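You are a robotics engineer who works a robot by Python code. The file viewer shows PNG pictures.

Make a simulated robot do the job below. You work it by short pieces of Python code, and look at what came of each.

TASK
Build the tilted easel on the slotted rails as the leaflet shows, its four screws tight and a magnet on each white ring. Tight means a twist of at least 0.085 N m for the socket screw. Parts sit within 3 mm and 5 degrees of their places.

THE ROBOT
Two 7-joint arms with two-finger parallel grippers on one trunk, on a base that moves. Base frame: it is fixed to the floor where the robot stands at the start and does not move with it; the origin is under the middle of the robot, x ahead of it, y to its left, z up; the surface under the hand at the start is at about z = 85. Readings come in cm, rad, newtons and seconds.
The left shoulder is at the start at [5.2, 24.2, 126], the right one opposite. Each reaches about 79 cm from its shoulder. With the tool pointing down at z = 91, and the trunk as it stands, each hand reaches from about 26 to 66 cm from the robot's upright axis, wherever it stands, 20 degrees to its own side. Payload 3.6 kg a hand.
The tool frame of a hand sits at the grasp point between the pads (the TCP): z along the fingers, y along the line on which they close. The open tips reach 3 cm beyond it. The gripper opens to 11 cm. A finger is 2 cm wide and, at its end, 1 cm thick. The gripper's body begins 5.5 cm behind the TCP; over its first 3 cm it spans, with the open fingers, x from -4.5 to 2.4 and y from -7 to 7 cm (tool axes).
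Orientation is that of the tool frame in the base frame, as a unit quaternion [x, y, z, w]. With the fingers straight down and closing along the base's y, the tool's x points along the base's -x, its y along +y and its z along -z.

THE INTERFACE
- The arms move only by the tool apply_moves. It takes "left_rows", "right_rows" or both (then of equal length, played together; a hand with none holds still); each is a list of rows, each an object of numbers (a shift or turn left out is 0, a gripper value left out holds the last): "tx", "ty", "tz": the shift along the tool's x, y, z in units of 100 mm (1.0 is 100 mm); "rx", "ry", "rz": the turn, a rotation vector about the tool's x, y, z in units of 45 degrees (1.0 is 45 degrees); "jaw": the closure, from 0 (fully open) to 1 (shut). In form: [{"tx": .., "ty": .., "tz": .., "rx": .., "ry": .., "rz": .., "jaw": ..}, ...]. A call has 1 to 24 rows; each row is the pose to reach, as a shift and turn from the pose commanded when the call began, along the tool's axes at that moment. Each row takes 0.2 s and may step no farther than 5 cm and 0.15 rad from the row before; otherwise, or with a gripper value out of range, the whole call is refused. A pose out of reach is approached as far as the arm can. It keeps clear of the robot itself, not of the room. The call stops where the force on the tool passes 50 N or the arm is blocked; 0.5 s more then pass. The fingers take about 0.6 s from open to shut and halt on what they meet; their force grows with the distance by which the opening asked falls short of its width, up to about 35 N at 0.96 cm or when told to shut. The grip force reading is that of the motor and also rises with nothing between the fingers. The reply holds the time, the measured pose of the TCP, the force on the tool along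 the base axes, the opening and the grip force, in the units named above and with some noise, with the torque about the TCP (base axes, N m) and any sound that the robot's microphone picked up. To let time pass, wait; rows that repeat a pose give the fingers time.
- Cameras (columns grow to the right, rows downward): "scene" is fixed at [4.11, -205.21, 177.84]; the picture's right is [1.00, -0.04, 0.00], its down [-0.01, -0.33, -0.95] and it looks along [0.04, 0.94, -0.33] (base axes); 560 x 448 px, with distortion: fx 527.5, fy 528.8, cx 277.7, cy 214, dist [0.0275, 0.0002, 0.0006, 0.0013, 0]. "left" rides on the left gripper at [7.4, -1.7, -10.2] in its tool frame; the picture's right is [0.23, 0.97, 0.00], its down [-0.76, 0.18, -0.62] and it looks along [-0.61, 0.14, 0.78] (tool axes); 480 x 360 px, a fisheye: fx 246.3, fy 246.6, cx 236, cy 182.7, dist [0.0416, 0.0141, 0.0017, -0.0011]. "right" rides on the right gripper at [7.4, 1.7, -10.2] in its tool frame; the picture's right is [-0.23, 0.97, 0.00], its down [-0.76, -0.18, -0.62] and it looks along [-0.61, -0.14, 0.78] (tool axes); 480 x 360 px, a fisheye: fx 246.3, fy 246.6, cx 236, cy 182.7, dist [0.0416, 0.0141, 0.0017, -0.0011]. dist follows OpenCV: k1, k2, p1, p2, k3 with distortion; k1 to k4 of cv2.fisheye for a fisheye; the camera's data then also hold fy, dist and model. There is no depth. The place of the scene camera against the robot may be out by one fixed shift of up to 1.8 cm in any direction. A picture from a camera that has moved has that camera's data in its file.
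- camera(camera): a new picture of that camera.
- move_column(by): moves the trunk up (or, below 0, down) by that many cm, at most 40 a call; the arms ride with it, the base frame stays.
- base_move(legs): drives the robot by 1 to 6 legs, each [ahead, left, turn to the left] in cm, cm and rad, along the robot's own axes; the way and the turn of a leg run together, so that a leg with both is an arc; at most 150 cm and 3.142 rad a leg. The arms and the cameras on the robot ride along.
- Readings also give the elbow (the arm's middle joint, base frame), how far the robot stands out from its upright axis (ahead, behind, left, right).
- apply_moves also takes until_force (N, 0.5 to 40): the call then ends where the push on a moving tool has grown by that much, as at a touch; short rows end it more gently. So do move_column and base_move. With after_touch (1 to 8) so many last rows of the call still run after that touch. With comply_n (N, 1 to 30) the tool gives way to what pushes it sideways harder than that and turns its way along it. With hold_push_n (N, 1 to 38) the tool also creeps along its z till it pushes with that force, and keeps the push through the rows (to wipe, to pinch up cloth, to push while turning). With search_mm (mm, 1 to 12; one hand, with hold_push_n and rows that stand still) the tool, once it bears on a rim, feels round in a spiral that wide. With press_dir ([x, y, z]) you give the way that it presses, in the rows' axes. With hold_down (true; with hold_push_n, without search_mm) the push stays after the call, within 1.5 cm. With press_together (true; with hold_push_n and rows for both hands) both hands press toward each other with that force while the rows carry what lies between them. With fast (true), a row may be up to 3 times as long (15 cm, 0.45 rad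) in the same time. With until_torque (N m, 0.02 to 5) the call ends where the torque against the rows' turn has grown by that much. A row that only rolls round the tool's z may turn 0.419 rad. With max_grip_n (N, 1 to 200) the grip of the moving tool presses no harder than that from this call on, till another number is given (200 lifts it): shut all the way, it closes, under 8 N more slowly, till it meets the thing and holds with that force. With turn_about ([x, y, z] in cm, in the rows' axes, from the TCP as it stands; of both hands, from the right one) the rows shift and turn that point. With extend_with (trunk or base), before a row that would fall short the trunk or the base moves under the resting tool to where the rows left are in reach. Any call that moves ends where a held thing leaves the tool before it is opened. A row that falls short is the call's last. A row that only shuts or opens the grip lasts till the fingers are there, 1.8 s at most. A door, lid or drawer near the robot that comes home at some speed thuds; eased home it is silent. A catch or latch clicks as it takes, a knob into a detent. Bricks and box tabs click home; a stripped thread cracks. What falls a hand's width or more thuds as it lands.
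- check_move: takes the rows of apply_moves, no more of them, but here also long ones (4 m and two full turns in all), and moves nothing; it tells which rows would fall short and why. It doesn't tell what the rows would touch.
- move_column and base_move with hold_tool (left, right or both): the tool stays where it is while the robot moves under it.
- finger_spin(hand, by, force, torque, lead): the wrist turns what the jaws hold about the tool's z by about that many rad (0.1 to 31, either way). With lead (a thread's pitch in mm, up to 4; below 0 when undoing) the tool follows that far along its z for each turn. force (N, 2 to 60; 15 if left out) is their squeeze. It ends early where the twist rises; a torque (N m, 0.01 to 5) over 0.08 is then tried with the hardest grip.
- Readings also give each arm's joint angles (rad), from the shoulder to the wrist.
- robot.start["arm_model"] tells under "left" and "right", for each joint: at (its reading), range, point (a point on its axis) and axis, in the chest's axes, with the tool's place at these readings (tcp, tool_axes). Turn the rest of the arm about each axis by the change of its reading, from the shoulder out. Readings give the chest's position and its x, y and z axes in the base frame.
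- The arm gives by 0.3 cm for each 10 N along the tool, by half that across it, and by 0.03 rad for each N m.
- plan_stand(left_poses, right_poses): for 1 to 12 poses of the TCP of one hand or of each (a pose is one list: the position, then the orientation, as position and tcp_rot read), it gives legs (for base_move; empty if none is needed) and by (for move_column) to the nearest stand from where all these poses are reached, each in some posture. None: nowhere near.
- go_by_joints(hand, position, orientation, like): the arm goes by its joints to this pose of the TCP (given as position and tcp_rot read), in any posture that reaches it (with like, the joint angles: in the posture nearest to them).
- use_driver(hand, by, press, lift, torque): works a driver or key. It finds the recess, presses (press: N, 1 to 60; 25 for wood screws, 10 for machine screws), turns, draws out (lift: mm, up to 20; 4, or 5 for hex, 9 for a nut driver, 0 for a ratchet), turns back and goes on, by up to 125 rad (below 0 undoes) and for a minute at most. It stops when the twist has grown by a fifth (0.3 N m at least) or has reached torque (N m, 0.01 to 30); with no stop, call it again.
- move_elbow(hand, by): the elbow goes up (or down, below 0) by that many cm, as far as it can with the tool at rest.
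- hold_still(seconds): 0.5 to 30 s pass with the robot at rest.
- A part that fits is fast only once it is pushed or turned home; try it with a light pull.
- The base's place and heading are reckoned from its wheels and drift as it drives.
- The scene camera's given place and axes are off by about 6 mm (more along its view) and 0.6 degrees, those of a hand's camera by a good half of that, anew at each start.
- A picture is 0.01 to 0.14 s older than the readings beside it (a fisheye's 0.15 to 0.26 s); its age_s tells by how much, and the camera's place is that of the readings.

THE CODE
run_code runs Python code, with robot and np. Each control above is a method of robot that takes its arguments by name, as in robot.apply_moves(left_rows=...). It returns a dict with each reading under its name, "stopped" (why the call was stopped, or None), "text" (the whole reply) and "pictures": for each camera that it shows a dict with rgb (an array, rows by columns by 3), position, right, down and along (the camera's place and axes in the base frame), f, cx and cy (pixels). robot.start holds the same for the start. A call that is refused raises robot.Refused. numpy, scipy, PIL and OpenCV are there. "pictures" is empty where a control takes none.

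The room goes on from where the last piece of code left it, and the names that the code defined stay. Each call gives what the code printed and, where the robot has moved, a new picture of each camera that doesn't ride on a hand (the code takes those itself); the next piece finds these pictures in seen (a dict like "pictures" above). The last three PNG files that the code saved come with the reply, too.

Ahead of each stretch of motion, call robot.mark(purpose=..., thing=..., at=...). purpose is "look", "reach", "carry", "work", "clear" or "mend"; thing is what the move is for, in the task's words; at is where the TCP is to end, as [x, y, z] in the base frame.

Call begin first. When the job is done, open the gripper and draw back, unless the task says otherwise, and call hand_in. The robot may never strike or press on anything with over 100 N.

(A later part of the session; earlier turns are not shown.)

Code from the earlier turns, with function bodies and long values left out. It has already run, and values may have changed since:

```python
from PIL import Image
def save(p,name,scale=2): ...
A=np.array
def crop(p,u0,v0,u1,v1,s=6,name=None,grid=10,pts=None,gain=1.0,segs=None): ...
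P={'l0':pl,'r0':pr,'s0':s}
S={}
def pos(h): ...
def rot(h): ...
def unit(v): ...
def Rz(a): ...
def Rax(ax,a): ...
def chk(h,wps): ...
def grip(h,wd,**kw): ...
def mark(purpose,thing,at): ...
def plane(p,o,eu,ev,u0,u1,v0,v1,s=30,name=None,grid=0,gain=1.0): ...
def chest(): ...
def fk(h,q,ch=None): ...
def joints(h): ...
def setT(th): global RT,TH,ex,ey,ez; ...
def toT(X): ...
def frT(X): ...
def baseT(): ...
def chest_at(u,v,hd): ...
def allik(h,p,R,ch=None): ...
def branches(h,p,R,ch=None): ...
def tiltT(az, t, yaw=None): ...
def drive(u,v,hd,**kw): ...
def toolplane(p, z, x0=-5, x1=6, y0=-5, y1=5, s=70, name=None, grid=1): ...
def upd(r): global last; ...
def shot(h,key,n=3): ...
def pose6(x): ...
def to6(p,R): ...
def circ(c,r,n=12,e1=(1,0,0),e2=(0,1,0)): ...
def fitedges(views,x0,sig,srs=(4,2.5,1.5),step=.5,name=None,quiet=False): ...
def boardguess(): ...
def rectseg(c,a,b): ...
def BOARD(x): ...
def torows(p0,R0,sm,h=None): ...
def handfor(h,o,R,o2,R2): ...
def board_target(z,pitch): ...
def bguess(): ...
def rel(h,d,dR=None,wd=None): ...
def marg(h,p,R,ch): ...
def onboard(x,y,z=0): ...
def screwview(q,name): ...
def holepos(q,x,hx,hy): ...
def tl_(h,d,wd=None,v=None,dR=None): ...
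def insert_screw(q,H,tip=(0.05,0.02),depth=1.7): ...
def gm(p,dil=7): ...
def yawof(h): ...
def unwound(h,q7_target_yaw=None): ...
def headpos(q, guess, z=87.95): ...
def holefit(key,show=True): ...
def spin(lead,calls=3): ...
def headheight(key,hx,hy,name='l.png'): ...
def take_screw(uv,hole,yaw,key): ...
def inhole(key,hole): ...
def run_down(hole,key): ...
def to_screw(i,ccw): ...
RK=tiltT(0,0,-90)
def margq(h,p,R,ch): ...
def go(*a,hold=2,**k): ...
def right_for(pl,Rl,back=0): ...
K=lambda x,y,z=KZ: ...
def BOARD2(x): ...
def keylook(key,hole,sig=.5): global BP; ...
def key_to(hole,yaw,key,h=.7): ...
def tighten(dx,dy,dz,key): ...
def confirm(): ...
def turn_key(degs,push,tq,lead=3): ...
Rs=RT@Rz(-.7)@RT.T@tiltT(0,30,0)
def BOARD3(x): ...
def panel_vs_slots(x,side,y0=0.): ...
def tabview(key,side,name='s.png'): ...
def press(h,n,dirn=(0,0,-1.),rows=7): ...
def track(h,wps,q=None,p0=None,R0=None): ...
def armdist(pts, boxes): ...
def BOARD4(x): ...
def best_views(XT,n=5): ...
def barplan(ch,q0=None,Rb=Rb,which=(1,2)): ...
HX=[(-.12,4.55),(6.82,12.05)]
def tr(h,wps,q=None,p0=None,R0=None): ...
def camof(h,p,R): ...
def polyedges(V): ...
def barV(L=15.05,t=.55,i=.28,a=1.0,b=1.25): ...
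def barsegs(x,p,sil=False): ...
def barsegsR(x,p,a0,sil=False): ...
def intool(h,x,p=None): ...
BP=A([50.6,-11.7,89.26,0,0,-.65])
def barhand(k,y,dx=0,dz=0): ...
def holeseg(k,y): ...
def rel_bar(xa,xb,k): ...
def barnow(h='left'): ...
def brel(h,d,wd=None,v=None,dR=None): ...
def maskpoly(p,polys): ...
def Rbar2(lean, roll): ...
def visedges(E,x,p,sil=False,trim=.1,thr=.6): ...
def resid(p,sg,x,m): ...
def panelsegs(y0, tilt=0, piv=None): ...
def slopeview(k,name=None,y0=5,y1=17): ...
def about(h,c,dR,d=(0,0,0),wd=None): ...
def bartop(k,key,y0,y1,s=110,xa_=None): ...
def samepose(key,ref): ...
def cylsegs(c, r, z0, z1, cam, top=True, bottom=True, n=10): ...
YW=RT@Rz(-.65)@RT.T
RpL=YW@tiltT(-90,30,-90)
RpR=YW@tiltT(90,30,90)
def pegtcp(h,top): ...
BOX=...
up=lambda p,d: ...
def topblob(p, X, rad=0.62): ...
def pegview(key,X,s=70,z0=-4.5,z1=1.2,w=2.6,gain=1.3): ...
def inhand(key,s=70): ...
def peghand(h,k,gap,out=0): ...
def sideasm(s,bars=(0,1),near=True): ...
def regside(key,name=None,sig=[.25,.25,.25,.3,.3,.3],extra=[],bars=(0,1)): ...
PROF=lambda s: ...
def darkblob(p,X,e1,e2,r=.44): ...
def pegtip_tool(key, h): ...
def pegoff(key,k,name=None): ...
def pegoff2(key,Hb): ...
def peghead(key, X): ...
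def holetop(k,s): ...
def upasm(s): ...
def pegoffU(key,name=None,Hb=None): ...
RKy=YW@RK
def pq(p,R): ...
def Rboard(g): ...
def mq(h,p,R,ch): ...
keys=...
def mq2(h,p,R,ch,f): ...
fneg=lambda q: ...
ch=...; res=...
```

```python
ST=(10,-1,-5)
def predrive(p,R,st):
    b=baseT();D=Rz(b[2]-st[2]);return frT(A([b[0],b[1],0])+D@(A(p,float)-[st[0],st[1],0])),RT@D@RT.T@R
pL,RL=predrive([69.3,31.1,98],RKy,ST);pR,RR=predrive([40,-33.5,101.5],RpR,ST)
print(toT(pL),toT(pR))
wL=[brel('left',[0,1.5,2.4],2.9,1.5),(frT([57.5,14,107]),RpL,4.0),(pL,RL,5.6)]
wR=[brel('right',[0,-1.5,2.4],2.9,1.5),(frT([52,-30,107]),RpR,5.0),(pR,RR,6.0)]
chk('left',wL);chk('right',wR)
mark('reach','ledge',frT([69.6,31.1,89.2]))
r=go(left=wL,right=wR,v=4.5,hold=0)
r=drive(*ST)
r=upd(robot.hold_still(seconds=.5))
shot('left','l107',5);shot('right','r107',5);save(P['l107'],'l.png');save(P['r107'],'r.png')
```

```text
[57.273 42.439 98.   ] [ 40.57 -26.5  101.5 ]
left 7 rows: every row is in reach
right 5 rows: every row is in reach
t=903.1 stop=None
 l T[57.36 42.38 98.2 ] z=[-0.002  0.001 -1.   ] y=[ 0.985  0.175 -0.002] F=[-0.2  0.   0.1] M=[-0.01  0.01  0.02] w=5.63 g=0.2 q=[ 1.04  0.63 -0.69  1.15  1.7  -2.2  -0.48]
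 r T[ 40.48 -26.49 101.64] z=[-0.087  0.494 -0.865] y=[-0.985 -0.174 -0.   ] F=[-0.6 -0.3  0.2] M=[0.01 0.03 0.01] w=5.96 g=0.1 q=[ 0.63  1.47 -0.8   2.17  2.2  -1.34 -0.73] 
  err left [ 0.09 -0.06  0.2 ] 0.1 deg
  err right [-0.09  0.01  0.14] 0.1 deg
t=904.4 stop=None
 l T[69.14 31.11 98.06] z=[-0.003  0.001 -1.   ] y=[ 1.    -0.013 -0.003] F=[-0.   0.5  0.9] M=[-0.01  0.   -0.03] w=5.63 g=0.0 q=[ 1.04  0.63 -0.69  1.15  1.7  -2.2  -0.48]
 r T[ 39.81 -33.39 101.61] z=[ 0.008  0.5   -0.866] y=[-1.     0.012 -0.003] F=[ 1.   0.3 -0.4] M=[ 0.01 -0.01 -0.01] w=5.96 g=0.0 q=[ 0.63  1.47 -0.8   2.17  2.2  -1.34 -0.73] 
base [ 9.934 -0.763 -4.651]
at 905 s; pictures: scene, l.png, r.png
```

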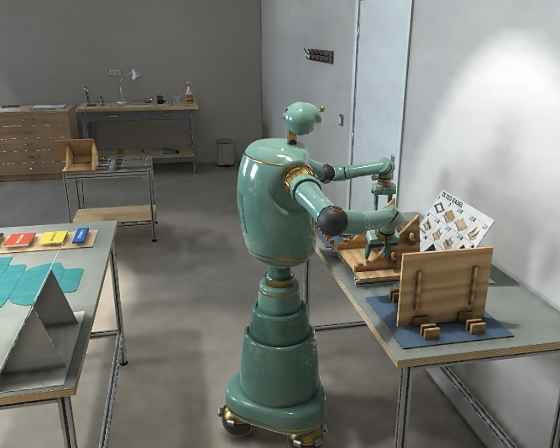

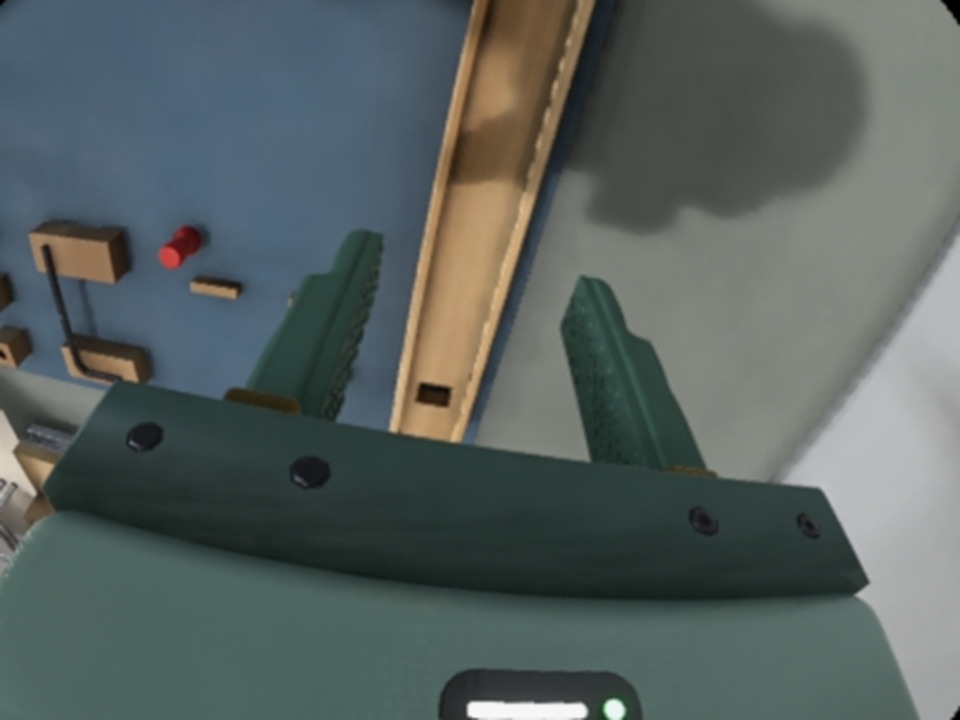

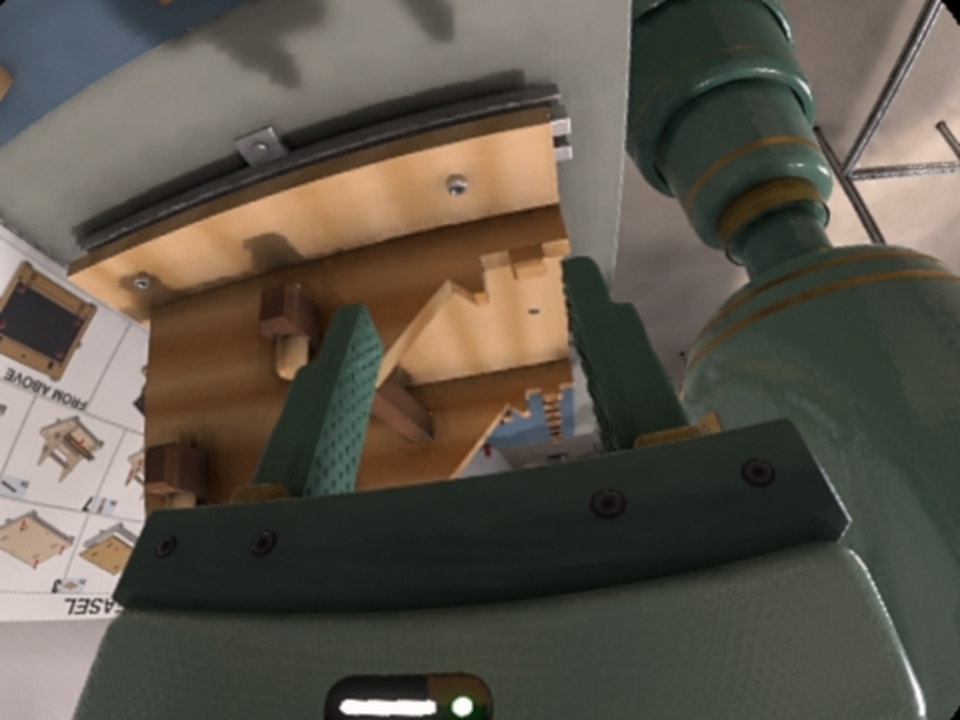

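```python
def frontasm(s):
    return [([-14,s*18,0],[14.5,s*18,0]),([15,s*13,0],[15,s*17.5,0]),([-14,s*12.25,0],[-3,s*12.25,0]),([3,s*12.25,0],[11.5,s*12.25,0]),([-15,s*13,0],[-15,s*17.5,0]),([-14,-s*10.75,0],[-4,-s*10.75,0]),([-7.5,-s*10.75,4.6],[-5,-s*10.75,7.1])]+circ([10,s*15.5,.6],.5,8)+circ([-10,s*15.5,.6],.5,8)+circ([-12.5,0,0],.43,8)+PROF(s)[:4]+[([-8.2,s*12.25,3.9],[-5.5,s*12.25,6.6]),([12.1,s*12.25,1.8],[11,s*12.25,11.5])]
q=P['r107']
xa=fitedges([(q,frontasm(-1),gm(q))],BP,[.8,.8,.25,.3,.3,1],srs=(7,4,2,1.5),name='r.png')
def ledgesegs(x,p,ends=()):
    o,R=pose6(x);c=R.T@(A(p['position'])-o);s=[]
    for a in(1,-1):
        s+=[([a*2,-15,.7],[a*2,15,.7])]
        if c[0]*a>2: s+=[([a*2,-15,-1.2],[a*2,15,-1.2])]
    for b in(1,-1): s+=rectseg([0,b*11.5,0],.95,.8)
    for b in ends: s+=[([-1.5,b*15.5,0],[1.5,b*15.5,0])]
    return s
xl=A([69.6,31.1,87.75,0,0,-.65]);p=P['l107']
xl=fitedges([(p,ledgesegs(xl,p),gm(p))],xl,[.8,.8,.12,.2,.3,1],srs=(7,4,2,1.5),name='l.png')
o,R=pose6(xl);plane(p,o,-R[:,1],R[:,0],-10,17,-4,4,50,'s.png',1)
```

```text
fit [ 50.57 -11.66  89.27  -0.03  -0.01  -0.81] sd [0.04 0.04 0.03 0.13 0.18 0.19] n 201 med 0.20
fit [69.35 31.64 88.13 -0.03 -0.07 -0.85] sd [0.02 0.11 0.09 0.2  0.3  0.12] n 90 med 0.40
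at 905 s; pictures: r.png, l.png, s.png
```

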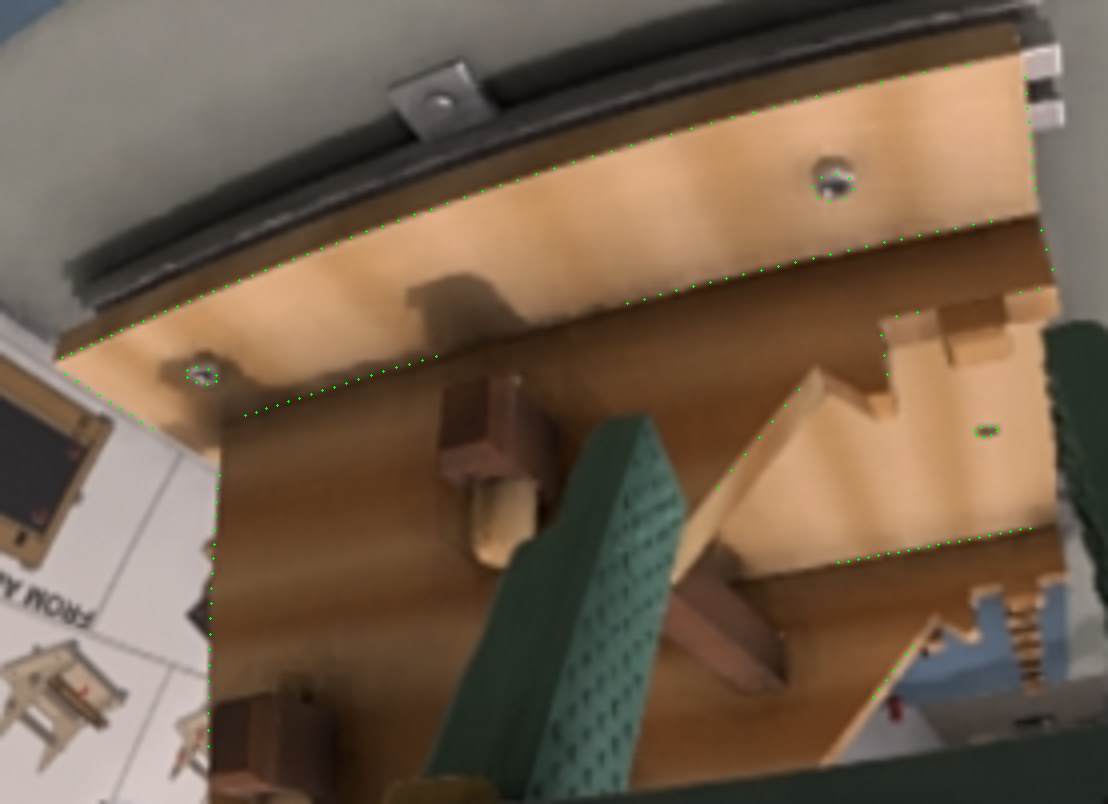

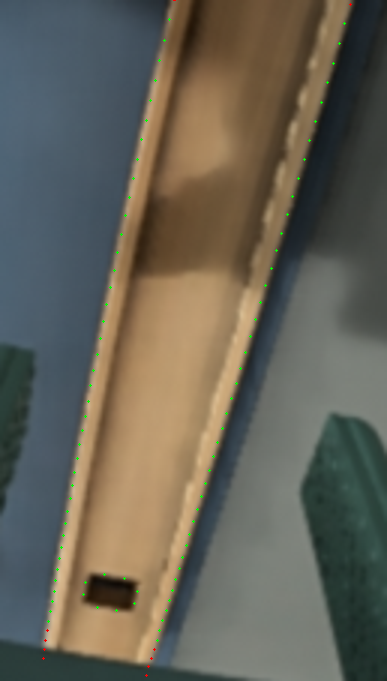

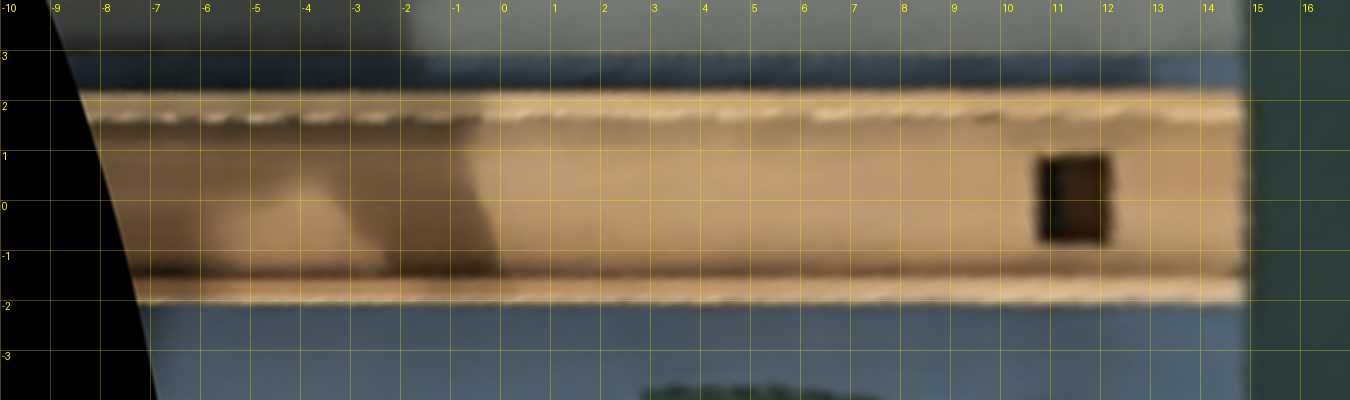

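```python
BP=A([50.58,-11.67,89.27,0,0,-.78]);oB,RB=pose6(BP)
Rl=RT@Rz(-.82)@RT.T@RK
r=go(left=[(frT([69.42,31.2,92]),Rl,5.4,2.5),(frT([69.42,31.2,89.15]),Rl,5.2,1.2)],hold=2,ease=False,until_force=6)
shot('left','l108',3);p=P['l108']
toolplane(p,.7,-3,10,-4.5,4.5,55,'s.png',.5)
r=grip('left',0)
shot('left','l109',3)
mark('carry','ledge',oB+RB@A([-12.7,0,5.1]))
r=go(left=[brel('left',[0,0,1.5],None,1.0),brel('left',[-.5,0,6],None,2.5)],hold=3,ease=False)
print(S['left_mean force'],S['left_torque'])
shot('left','l110',3)
W=Image.new('RGB',(1440,720));W.paste(crop(P['l109'],120,0,360,240,3),(0,0));W.paste(crop(P['l110'],120,0,360,240,3),(720,0));W.save('l.png')
```

```text
t=909.0 stop=None
 l T[69.46 31.25 89.26] z=[ 0.003 -0.001 -1.   ] y=[ 1.    -0.012  0.003] F=[ 0.7  0.3 -0.3] M=[-0.03 -0.    0.  ] w=5.23 g=0.1 q=[ 0.96  0.55 -0.69  0.96  1.45 -1.89 -0.74] 
  err left [0.04 0.05 0.11] 0.2 deg
t=909.8 stop=None
 l T[69.51 31.26 89.27] z=[ 0.003 -0.001 -1.   ] y=[ 1.    -0.012  0.003] F=[-1.1 -1.   1.8] M=[-0.02  0.1  -0.03] w=4.15 g=34.4 q=[ 0.96  0.55 -0.69  0.96  1.45 -1.89 -0.75] 
t=911.3 stop=None
 l T[68.96 31.36 95.46] z=[ 0.002 -0.002 -1.   ] y=[ 1.    -0.013  0.002] F=[-0.2  0.5 -1.3] M=[-0.02 -0.01  0.01] w=4.15 g=34.3 q=[ 1.    0.62 -0.68  1.12  1.62 -2.11 -0.56] 
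  err left [-0.05  0.1   0.19] 0.1 deg
[-0.22, -0.18, -0.61] [-0.02, -0.01, 0.01]
at 911 s; pictures: scene, s.png, l.png
```

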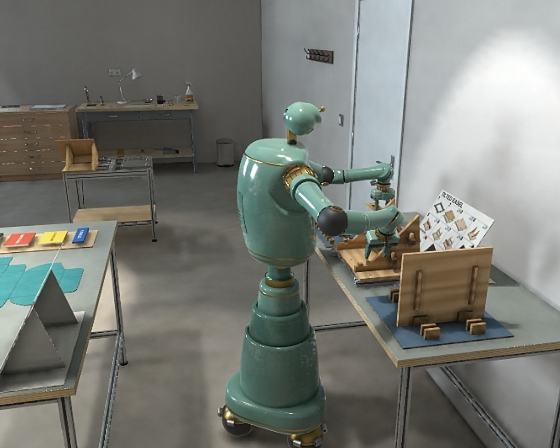

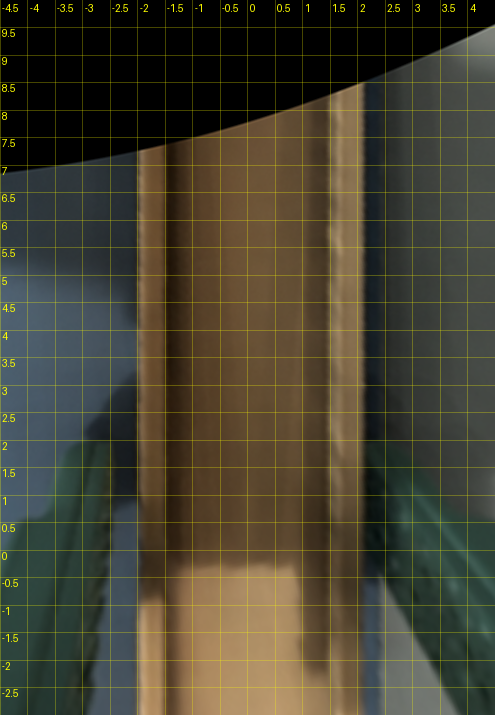

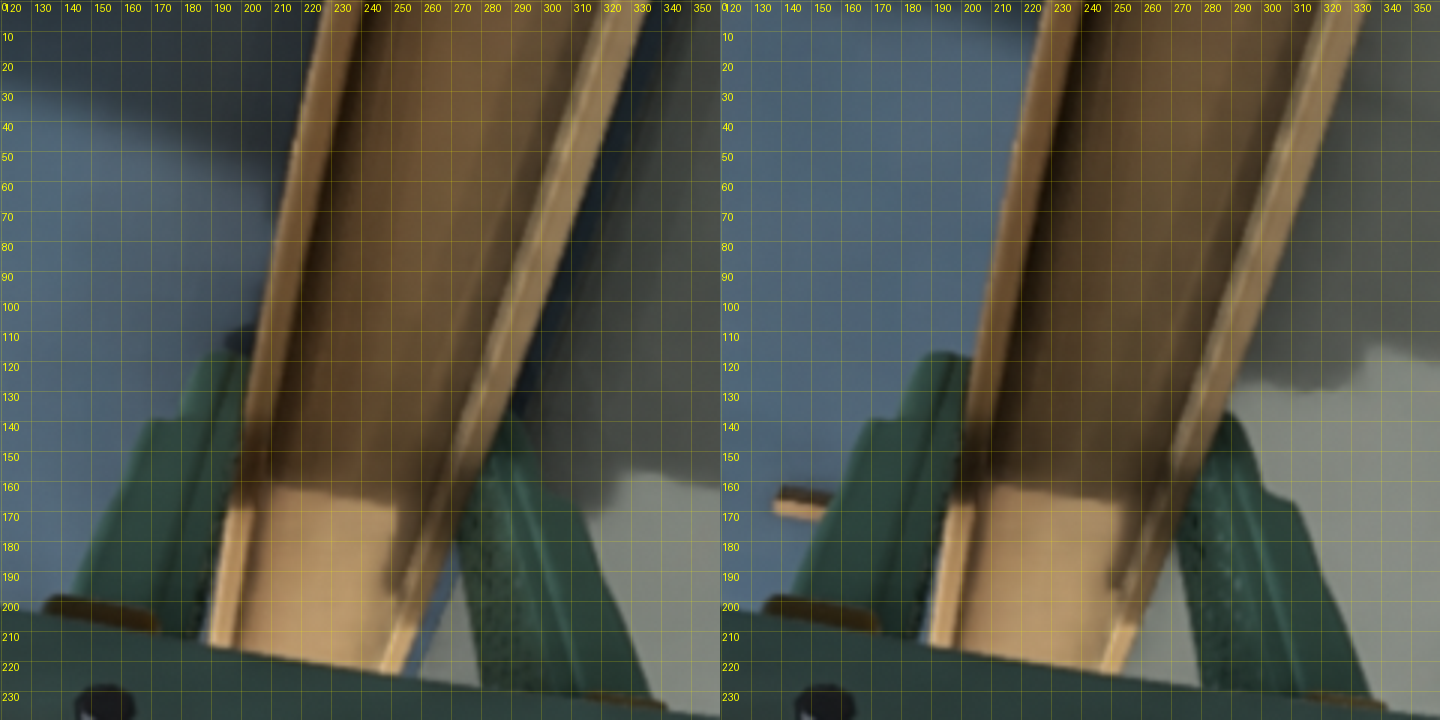

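```python
RlB=RB@RT.T@RK
ph=oB+RB@A([-12.72,0,7.7])
w=[(frT([52,30,98.5]),RlB),(frT([40,22,99]),RlB),(frT([37.7,8,98.6]),RlB),(ph+[0,0,.8]+RB@A([0,3,0]),RlB),(ph,RlB,None,1.6)]
chk('left',w);o=tr('left',w);print(min(armdist(pts,BOX) for _,pts,_ in o))
r=go(left=w,v=4.2,hold=3)
shot('left','l111',5);shot('right','r111',6);save(P['l111'],'l.png');crop(P['r111'],190,90,330,250,6,'r.png',gain=1.2)
```

```text
left 10 rows: every row is in reach
   maxerr 0.47 minmargin 0.03 end q [ 1.   -0.06 -1.38  1.81  1.9  -2.44  1.15] elbow [ 42.  16. 108.] wrist [ 38. -11. 116.]
10.856006141394783
t=915.6 stop=None
 l T[ 37.62 -11.69  96.69] z=[-0.002  0.001 -1.   ] y=[ 1.    -0.012 -0.002] F=[-0.4  0.1 -1.6] M=[0.02 0.02 0.01] w=4.15 g=34.6 q=[ 1.   -0.06 -1.39  1.81  1.88 -2.43  1.14] 
  err left [-0.24 -0.19 -0.28] 0.2 deg
at 916 s; pictures: scene, l.png, r.png
```

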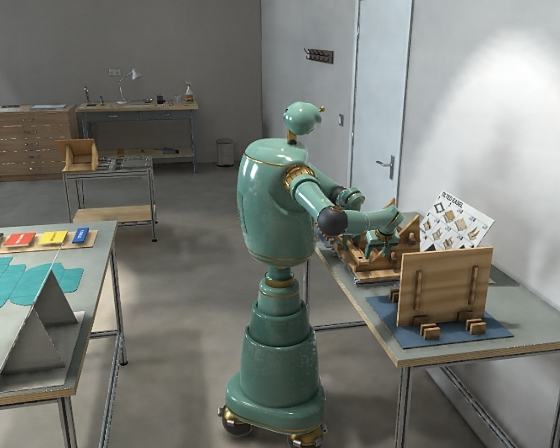

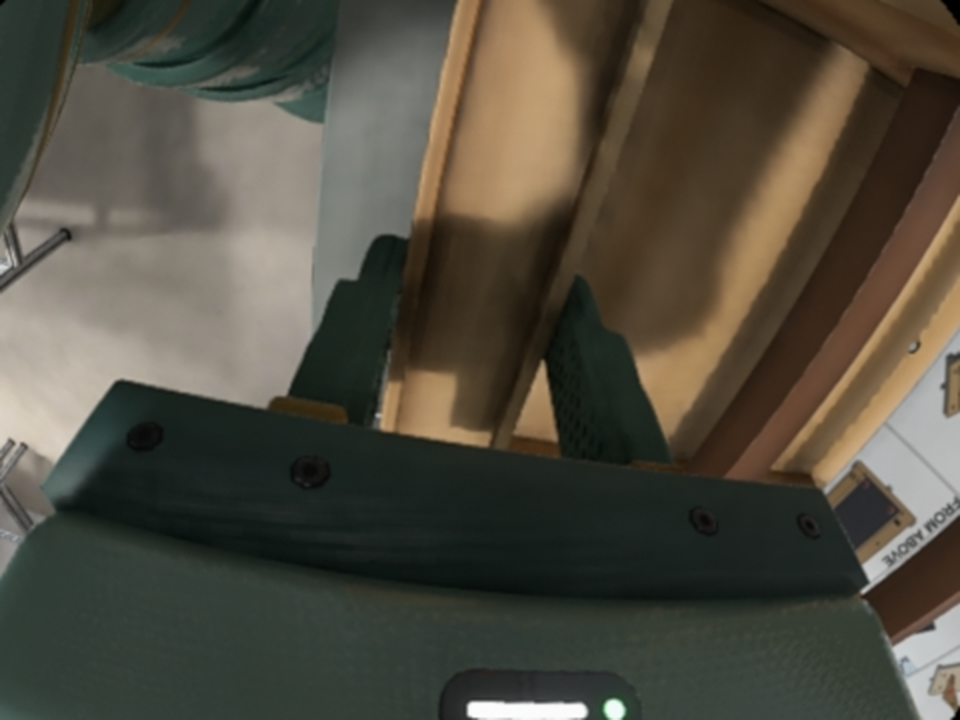

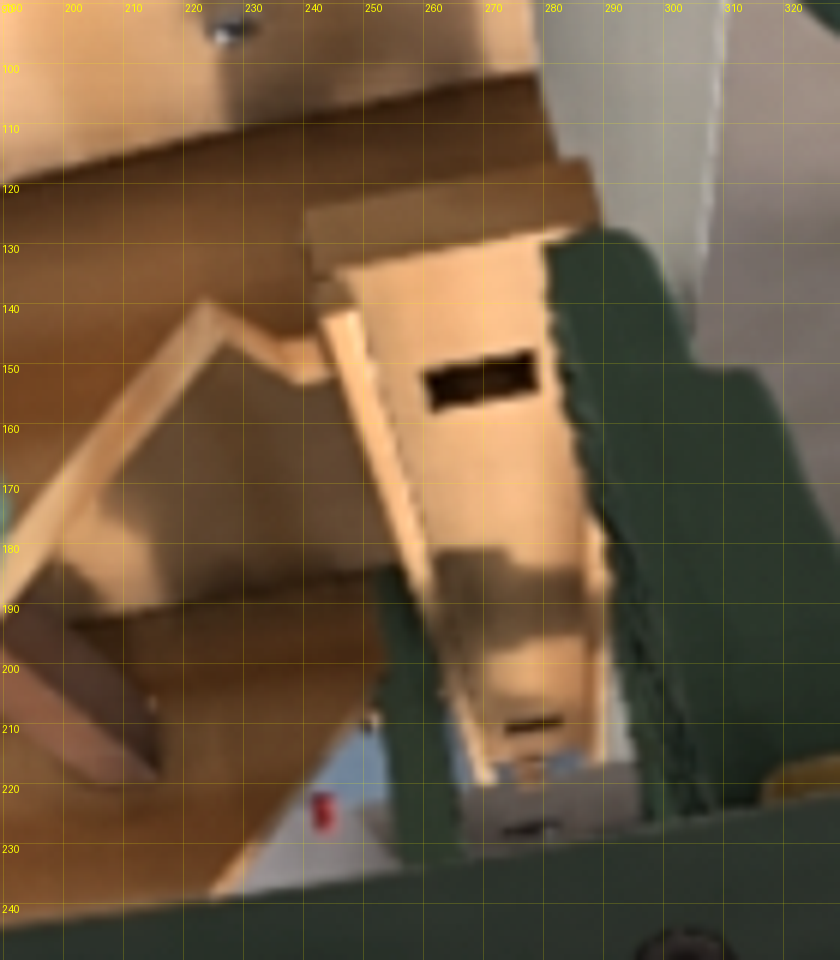

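```python
samepose('r111','r107');q=P['r111']
LS=rectseg([0,-11.5,0],.95,.8)+rectseg([0,11.5,0],.95,.8)[1::2]+rectseg([0,11.5,0],.95,.8)[0::2]+[([-1.9,-15.5,-1.2],[1.9,-15.5,-1.2]),([-1.4,-15.5,0],[1.4,-15.5,0]),([2.1,-15.5,-1.1],[2.1,-15.5,.5]),([-2.1,-15.5,-1.1],[-2.1,-15.5,-.1]),([2.1,-15,.7],[2.1,15,.7]),([-1.4,15.5,0],[1.4,15.5,0]),([-2.1,5,.7],[-2.1,15,.7])]
x0=to6(pos('left')+RB@A([0,-.05,-1.55]),rot('left')@RK.T@RT);print(np.round(x0,2))
xq=fitedges([(q,LS,gm(q,3))],x0,[.3,.3,.25,.3,.4,.4],step=.25,name='r.png')
oa,Ra=pose6(xa);ol,Rl_=pose6(xq)
for b in(-1,1): print(np.round(Ra.T@(ol+Rl_@A([0,b*11.5,-1.2])-oa),2))
ims=[plane(P['r107'],oa+Ra@A([0,-12.25,0]),Ra[:,0],Ra[:,2],-16,-8,0,6,90,None,.5,1.3),plane(P['r107'],oa+Ra@A([0,10.75,0]),Ra[:,0],Ra[:,2],-16,-8,0,6,90,None,.5,1.3)]
W=Image.new('RGB',(1440,540));W.paste(ims[0],(0,0));W.paste(ims[1],(720,0));W.save('s.png')
```

```text
[ 37.62 -11.74  95.14   0.08   0.13  -0.71]
fit [ 37.66 -11.63  95.1    0.21   0.12  -0.71] sd [0.01 0.12 0.06 0.13 0.37 0.06] n 242 med 0.17
[-12.89 -11.65   4.58]
[-12.93  11.35   4.67]
at 916 s; pictures: r.png, s.png
```

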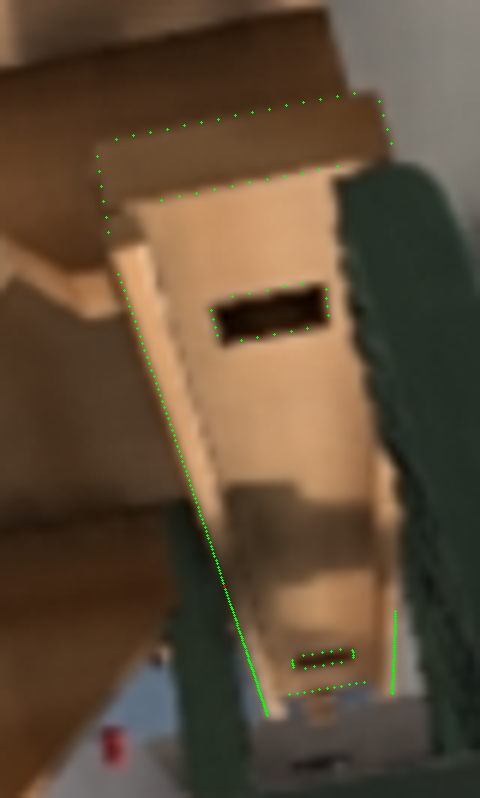

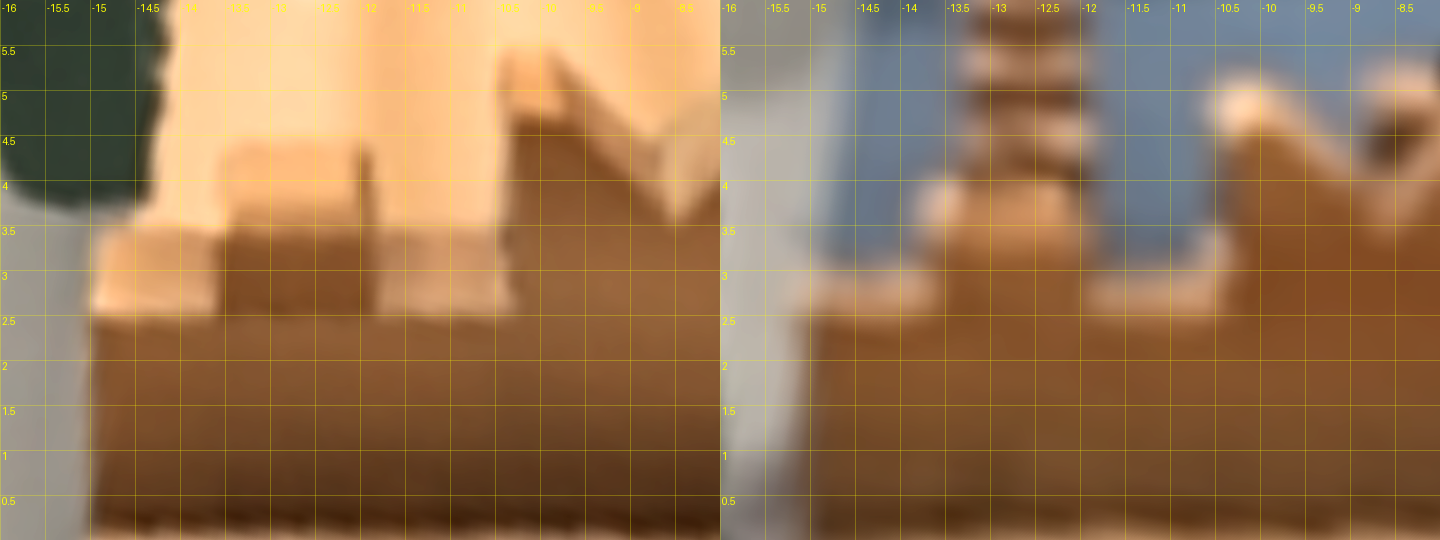

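```python
r=go(left=[brel('left',[.18,.15,-.55])],v=.25,hold=3,ease=False)
shot('right','r112',6);samepose('r112','r107');q=P['r112']
x0=xq+A([.18,.15,-.55,0,0,0])
xq=fitedges([(q,LS,gm(q,3))],x0,[.2,.2,.2,.2,.3,.2],step=.25,srs=(2.5,1.5))
ol,Rl_=pose6(xq)
for b in(-1,1): print(np.round(Ra.T@(ol+Rl_@A([0,b*11.5,-1.2])-oa),2))
```

```text
t=916.9 stop=None
 l T[ 37.97 -11.73  96.14] z=[-0.001  0.002 -1.   ] y=[ 1.    -0.012 -0.001] F=[-1.1 -0.7 -0.1] M=[-0.03  0.01 -0.03] w=4.15 g=35.3 q=[ 0.98 -0.06 -1.39  1.8   1.86 -2.42  1.12] 
  err left [ 0.17 -0.19 -0.  ] 0.1 deg
fit [ 37.87 -11.59  94.57   0.21   0.1   -0.54] sd [0.02 0.1  0.05 0.12 0.29 0.07] n 230 med 0.18
[-12.65 -11.6    4.05]
[-12.76  11.4    4.14]
at 917 s; pictures: scene
```

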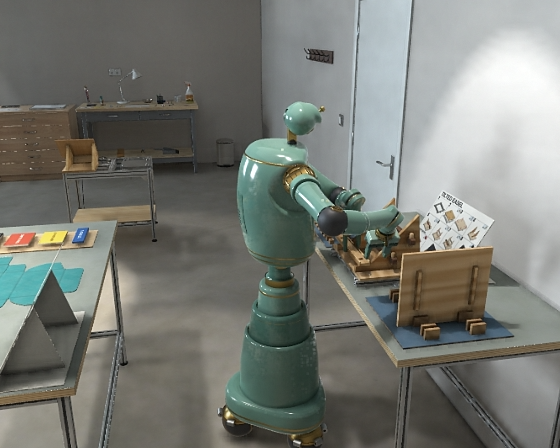

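```python
z0=pos('left')[2]
r=go(left=[brel('left',[-.02,.1,-.25],None,.15),brel('left',[-.02,.1,-1.9],None,.3)],until_force=7,hold=1,ease=False)
print('down',z0-pos('left')[2])
shot('right','r113',6);samepose('r113','r107');q=P['r113']
x0=xq+A([0,.1,pos('left')[2]-z0,0,0,0])
xq2=fitedges([(q,LS,gm(q,3))],x0,[.2,.2,.2,.2,.3,.2],step=.25,srs=(2.5,1.5))
ol,Rl_=pose6(xq2)
for b in(-1,1): print(np.round(Ra.T@(ol+Rl_@A([0,b*11.5,-1.2])-oa),2))
crop(q,190,90,330,250,6,'r.png',gain=1.2)
```

```text
t=919.2 stop=stopped in row 9 (left hand): the force on the tool changed by as much as was asked; the commanded pose now lies on the row's line, as far along as the tool got
 l T[ 37.83 -11.56  94.52] z=[-0.002 -0.001 -1.   ] y=[ 1.    -0.013 -0.002] F=[-0.2  0.  -0.9] M=[-0.01  0.02  0.01] w=4.15 g=35.7 q=[ 0.92 -0.05 -1.38  1.78  1.79 -2.42  1.07] stopped in row 9 (left hand): the force on the tool changed by as much as was asked; the commanded pose now lies on the row's line, as far along as the tool got
  err left [-0.13  0.06  0.28] 0.2 deg
down 1.6195023035633938
fit [ 37.89 -11.45  92.93   0.23   0.11  -0.65] sd [0.02 0.11 0.06 0.13 0.29 0.07] n 243 med 0.21
[-12.66 -11.46   2.41]
[-12.72  11.54   2.51]
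at 919 s; pictures: scene, r.png
```

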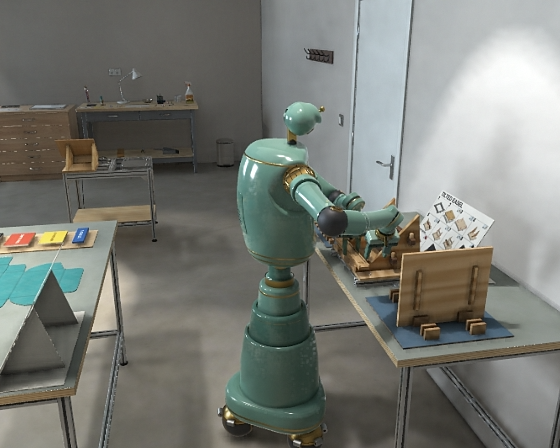

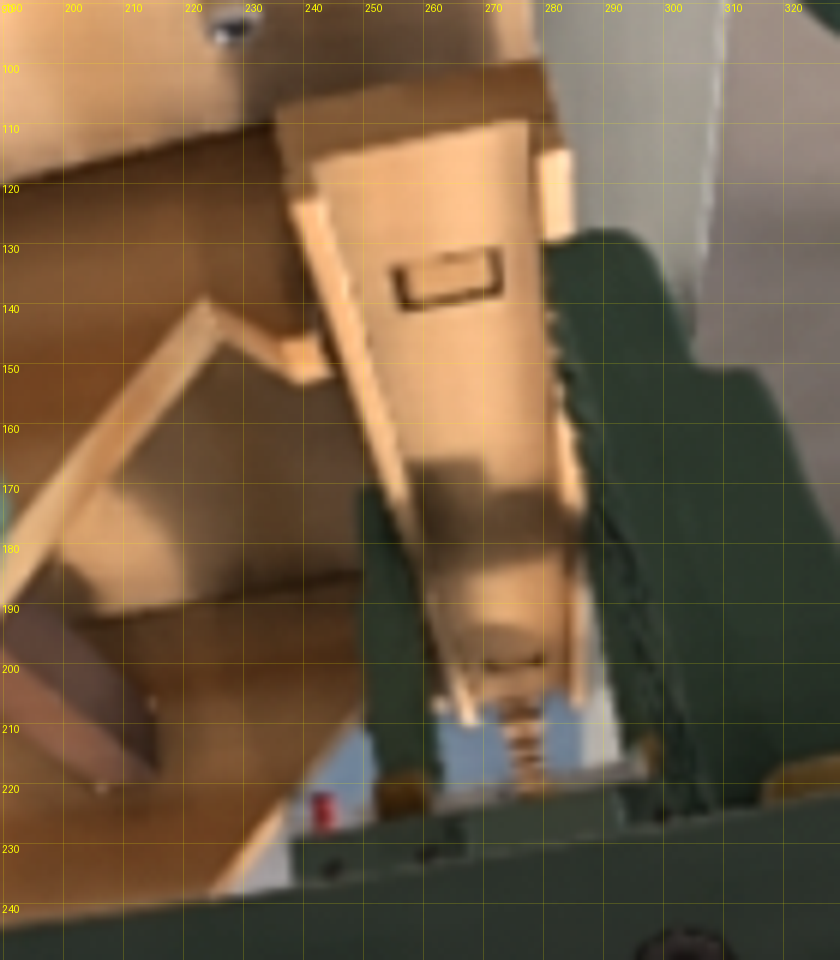

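```python
mark('work','ledge',pos('left'))
r=press('left',12,rows=5)
shot('scene','s4',12)
crop(P['s4'],380,235,510,350,9,'s.png',grid=10,gain=1.2)
for X in ([54,-58.4,100],[42,-58.4,108],[42,-58.4,89],[67,-58.4,108]):
    print(X,best_views(X,6))
```

```text
t=920.5 stop=None
 l T[ 37.96 -11.43  94.5 ] z=[ 0.001 -0.002 -1.   ] y=[ 1.    -0.014  0.001] F=[-2.1  1.1 12.4] M=[ 0.28 -0.01  0.11] w=4.15 g=34.6 q=[ 0.92 -0.05 -1.38  1.78  1.78 -2.42  1.06] 
moved [ 0.133  0.137 -0.014] [-1.58, 0.39, 11.01]
[54, -58.4, 100] [(25.7, 'r6', [317.0, 78.0], [47.0, -65.0, 124.0]), (32.2, 'r7', [302.0, 64.0], [47.0, -65.0, 131.0]), (36.8, 'r4', [185.0, 42.0], [43.0, -42.0, 131.0]), (38.8, 'r55', [100.0, 106.0], [36.0, -31.0, 121.0]), (81.7, 'l40', [221.0, 184.0], [48.0, 23.0, 109.0]), (84.9, 'l53', [221.0, 176.0], [48.0, 25.0, 112.0])]
[42, -58.4, 108] [(81.2, 'l40', [181.0, 201.0], [48.0, 23.0, 109.0]), (84.1, 'l53', [182.0, 193.0], [48.0, 25.0, 112.0])]
[42, -58.4, 89] [(63.7, 'l62', [201.0, 184.0], [50.0, 3.0, 104.0]), (63.8, 'l58', [201.0, 184.0], [50.0, 3.0, 104.0]), (63.8, 'l59', [200.0, 184.0], [50.0, 3.0, 104.0]), (63.8, 'l60', [201.0, 184.0], [50.0, 3.0, 104.0]), (63.8, 'l61', [201.0, 184.0], [50.0, 3.0, 104.0]), (63.8, 'l63', [201.0, 184.0], [50.0, 3.0, 104.0])]
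[67, -58.4, 108] [(23.9, 'r8', [410.0, 66.0], [54.0, -62.0, 128.0]), (31.2, 'r7', [326.0, 185.0], [47.0, -65.0, 131.0]), (32.4, 'r5', [351.0, 135.0], [45.0, -63.0, 131.0]), (37.1, 'r4', [201.0, 146.0], [43.0, -42.0, 131.0]), (43.2, 'r55', [134.0, 192.0], [36.0, -31.0, 121.0]), (83.1, 'l40', [255.0, 214.0], [48.0, 23.0, 109.0])]
at 920 s; pictures: scene, s.png
```

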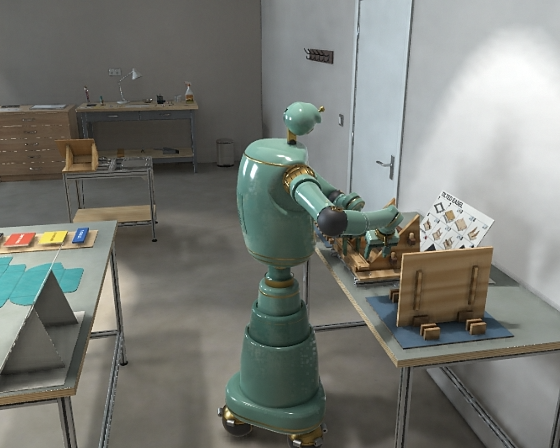

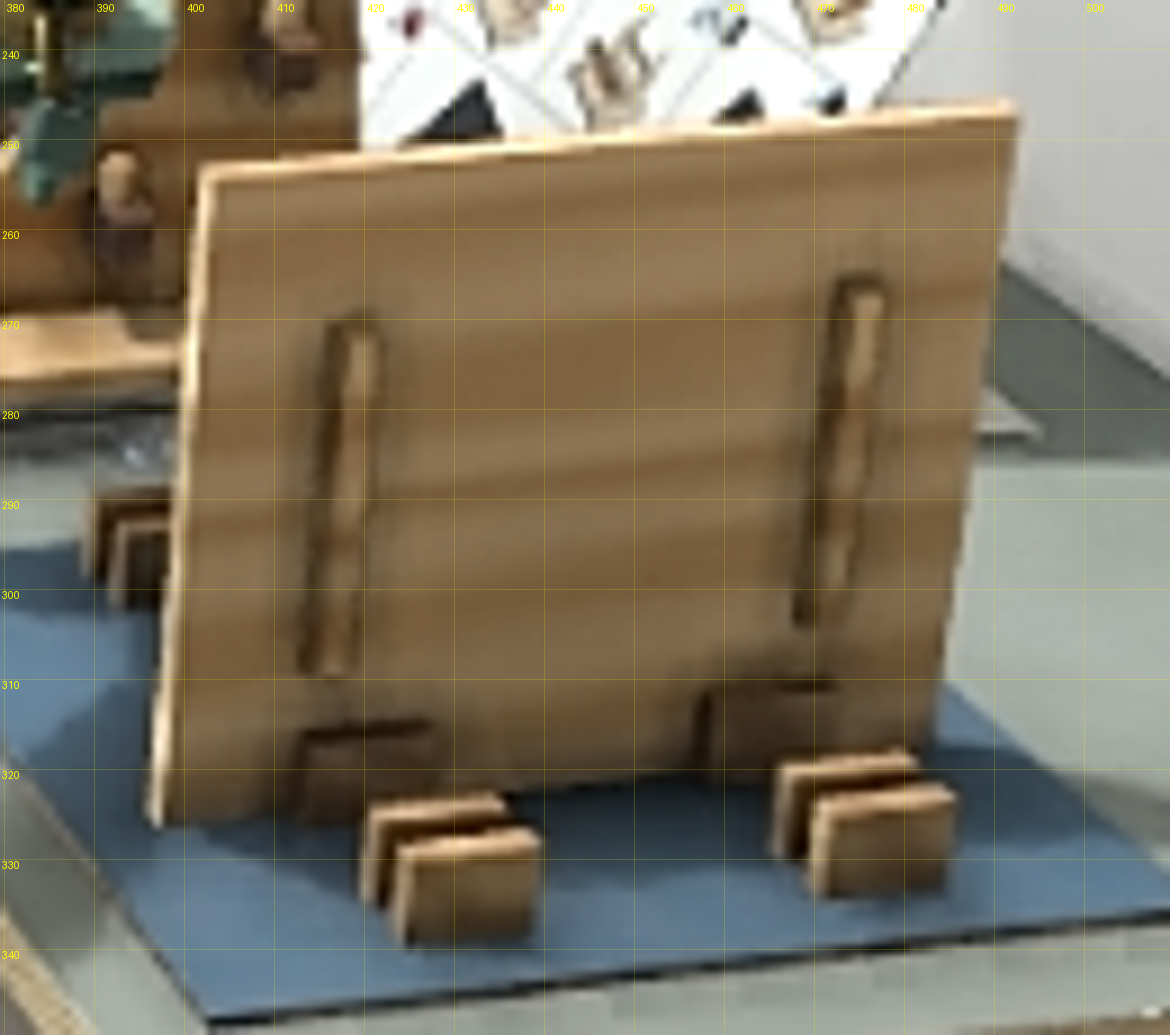

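```python
def dobs(X,board=True,easelboard=False):
    # distance of points (base frame) to the things about
    Y=(A(X)-oB)@RB;T=toT(A(X));D={}
    def box(Z,lo,hi): return np.linalg.norm(np.maximum(0,np.maximum(A(lo)-Z,Z-A(hi))),axis=1)
    for s in(1,-1):
        dy=np.maximum(0,np.abs(Y[:,1]-s*11.5)-.75)
        d2=np.maximum.reduce([np.zeros(len(Y)),(Y[:,2]-Y[:,0]-12.1)*.7071,Y[:,0]+.105*Y[:,2]-12.25,-8.55-Y[:,0]])
        D['panel%d'%s]=np.hypot(dy,d2)
    D['ledge']=box(Y,[-15,-15.5,0],[-9.7,15.5,4.7]);D['base']=box(Y,[-15,-18,-5],[15,18,.6])
    for k in(0,1): D['bar%d'%k]=box(Y,[HX[k][0]-1,-15.1,HX[k][1]-1.2],[HX[k][0]+1,15.1,HX[k][1]+1.2]);D['peg%d'%k]=np.minimum(*[box(Y,[HX[k][0]-.75,s*13.25-.75,HX[k][1]],[HX[k][0]+.75,s*13.25+.75,HX[k][1]+3.2]) for s in(1,-1)])
    D['rack']=box(T,[43,-70,85],[66,-39,89.7]);D['table']=box(T,[31,-85,80],[110,56,85.6])
    if board: D['blackboard']=box(T,[38.8,-61.2,85],[70,-58.4,111.7])
    n=unit([-26,0,17.]);D['leaflet']=np.hypot(np.maximum(0,(T-[72,0,85])@n),np.maximum(0,np.maximum(np.abs(T[:,1]+16)-20,T[:,2]-111)))
    b=baseT();D['torso']=np.hypot(T[:,0]-b[0]-2,T[:,1]-b[1])-18
    k=min(D,key=lambda k:D[k].min());return D[k].min(),k
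def handpts(h,p,R,wd=4):
    y=-1.7 if h=='left' else 1.7
    L=[[a,b*(wd/2+c),z] for a in(-1,1) for b in(-1,1) for c in(0,1.2) for z in(2.9,0,-3)]+[[a,b,z] for a in(-2.4,2.4) for b in(-6,0,6) for z in(-5.5,-8.5)]+[[-4.5,b,z] for b in(-3,3) for z in(-5.5,-9)]+[[7.4+a,y+b,-10.2+c] for a in(-2,2.5) for b in(-2.2,2.2) for c in(-2.5,1.5)]+[[a,b,z] for a in(-4,4) for b in(-4,4) for z in(-14,-19,-23)]
    return p+A(L)@R.T
Rpk=YW@tiltT(0,30,180);ppk=frT([53.4,-59,109.9])
ch=chest()
def qfor(p,R,like):
    o=allik('right',p,R);return min(o,key=lambda x:np.abs(x[0]-like).max()-1.5*min(x[1],.6))[0]
for pe in ([49,-57,119],[46,-52,120],[50,-59,116.5]):
  for ps in (None,[41,-36,112],[43,-40,117]):
    q0=joints('right') if ps is None else track('right',[(frT(ps),RpR)])[-1][0]
    q1=qfor(frT(pe),Rpk,A([.97,1.4,-.83,1.7,-1.9,1.3,-.4]))
    out=[]
    for t in np.linspace(0,1,21):
        f=fk('right',q0+(q1-q0)*t);out.append((dobs(handpts('right',f[0],f[1])),toT(f[0])))
    print(pe,ps,np.round(q1,2),min(o[0] for o in out),'tcp lo/hi',np.round(np.min([o[1] for o in out],0)),np.round(np.max([o[1] for o in out],0)))
```

```text
[49, -57, 119] None [ 0.73  1.67 -0.44  1.78 -1.93  1.47 -0.33] (np.float64(3.499194144071293), 'blackboard') tcp lo/hi [ 40. -57. 102.] [ 60. -33. 127.]
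[49, -57, 119] [41, -36, 112] [ 0.73  1.67 -0.44  1.78 -1.93  1.47 -0.33] (np.float64(4.283612400092679), 'blackboard') tcp lo/hi [ 41. -57. 112.] [ 60. -36. 135.]
[49, -57, 119] [43, -40, 117] [ 0.73  1.67 -0.44  1.78 -1.93  1.47 -0.33] (np.float64(4.283612400092679), 'blackboard') tcp lo/hi [ 43. -57. 117.] [ 60. -40. 138.]
[46, -52, 120] None [ 1.08  1.74 -0.74  2.02 -1.94  1.5  -0.17] (np.float64(5.557822626678083), 'blackboard') tcp lo/hi [ 40. -52. 102.] [ 58. -33. 128.]
[46, -52, 120] [41, -36, 112] [ 1.08  1.74 -0.74  2.02 -1.94  1.5  -0.17] (np.float64(6.174703005263725), 'blackboard') tcp lo/hi [ 41. -52. 112.] [ 59. -36. 136.]
[46, -52, 120] [43, -40, 117] [ 1.08  1.74 -0.74  2.02 -1.94  1.5  -0.17] (np.float64(6.174703005263729), 'blackboard') tcp lo/hi [ 43. -53. 117.] [ 59. -40. 140.]
[50, -59, 116.5] None [ 0.77  1.62 -0.52  1.7  -1.94  1.43 -0.38] (np.float64(1.7827862325914765), 'blackboard') tcp lo/hi [ 40. -59. 102.] [ 60. -33. 125.]
[50, -59, 116.5] [41, -36, 112] [ 0.77  1.62 -0.52  1.7  -1.94  1.43 -0.38] (np.float64(1.7827862325914623), 'blackboard') tcp lo/hi [ 41. -59. 112.] [ 60. -36. 133.]
[50, -59, 116.5] [43, -40, 117] [ 0.77  1.62 -0.52  1.7  -1.94  1.43 -0.38] (np.float64(1.7827862325914907), 'blackboard') tcp lo/hi [ 43. -59. 116.] [ 61. -40. 137.]
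at 920 s; pictures: none, as the robot has not moved
```

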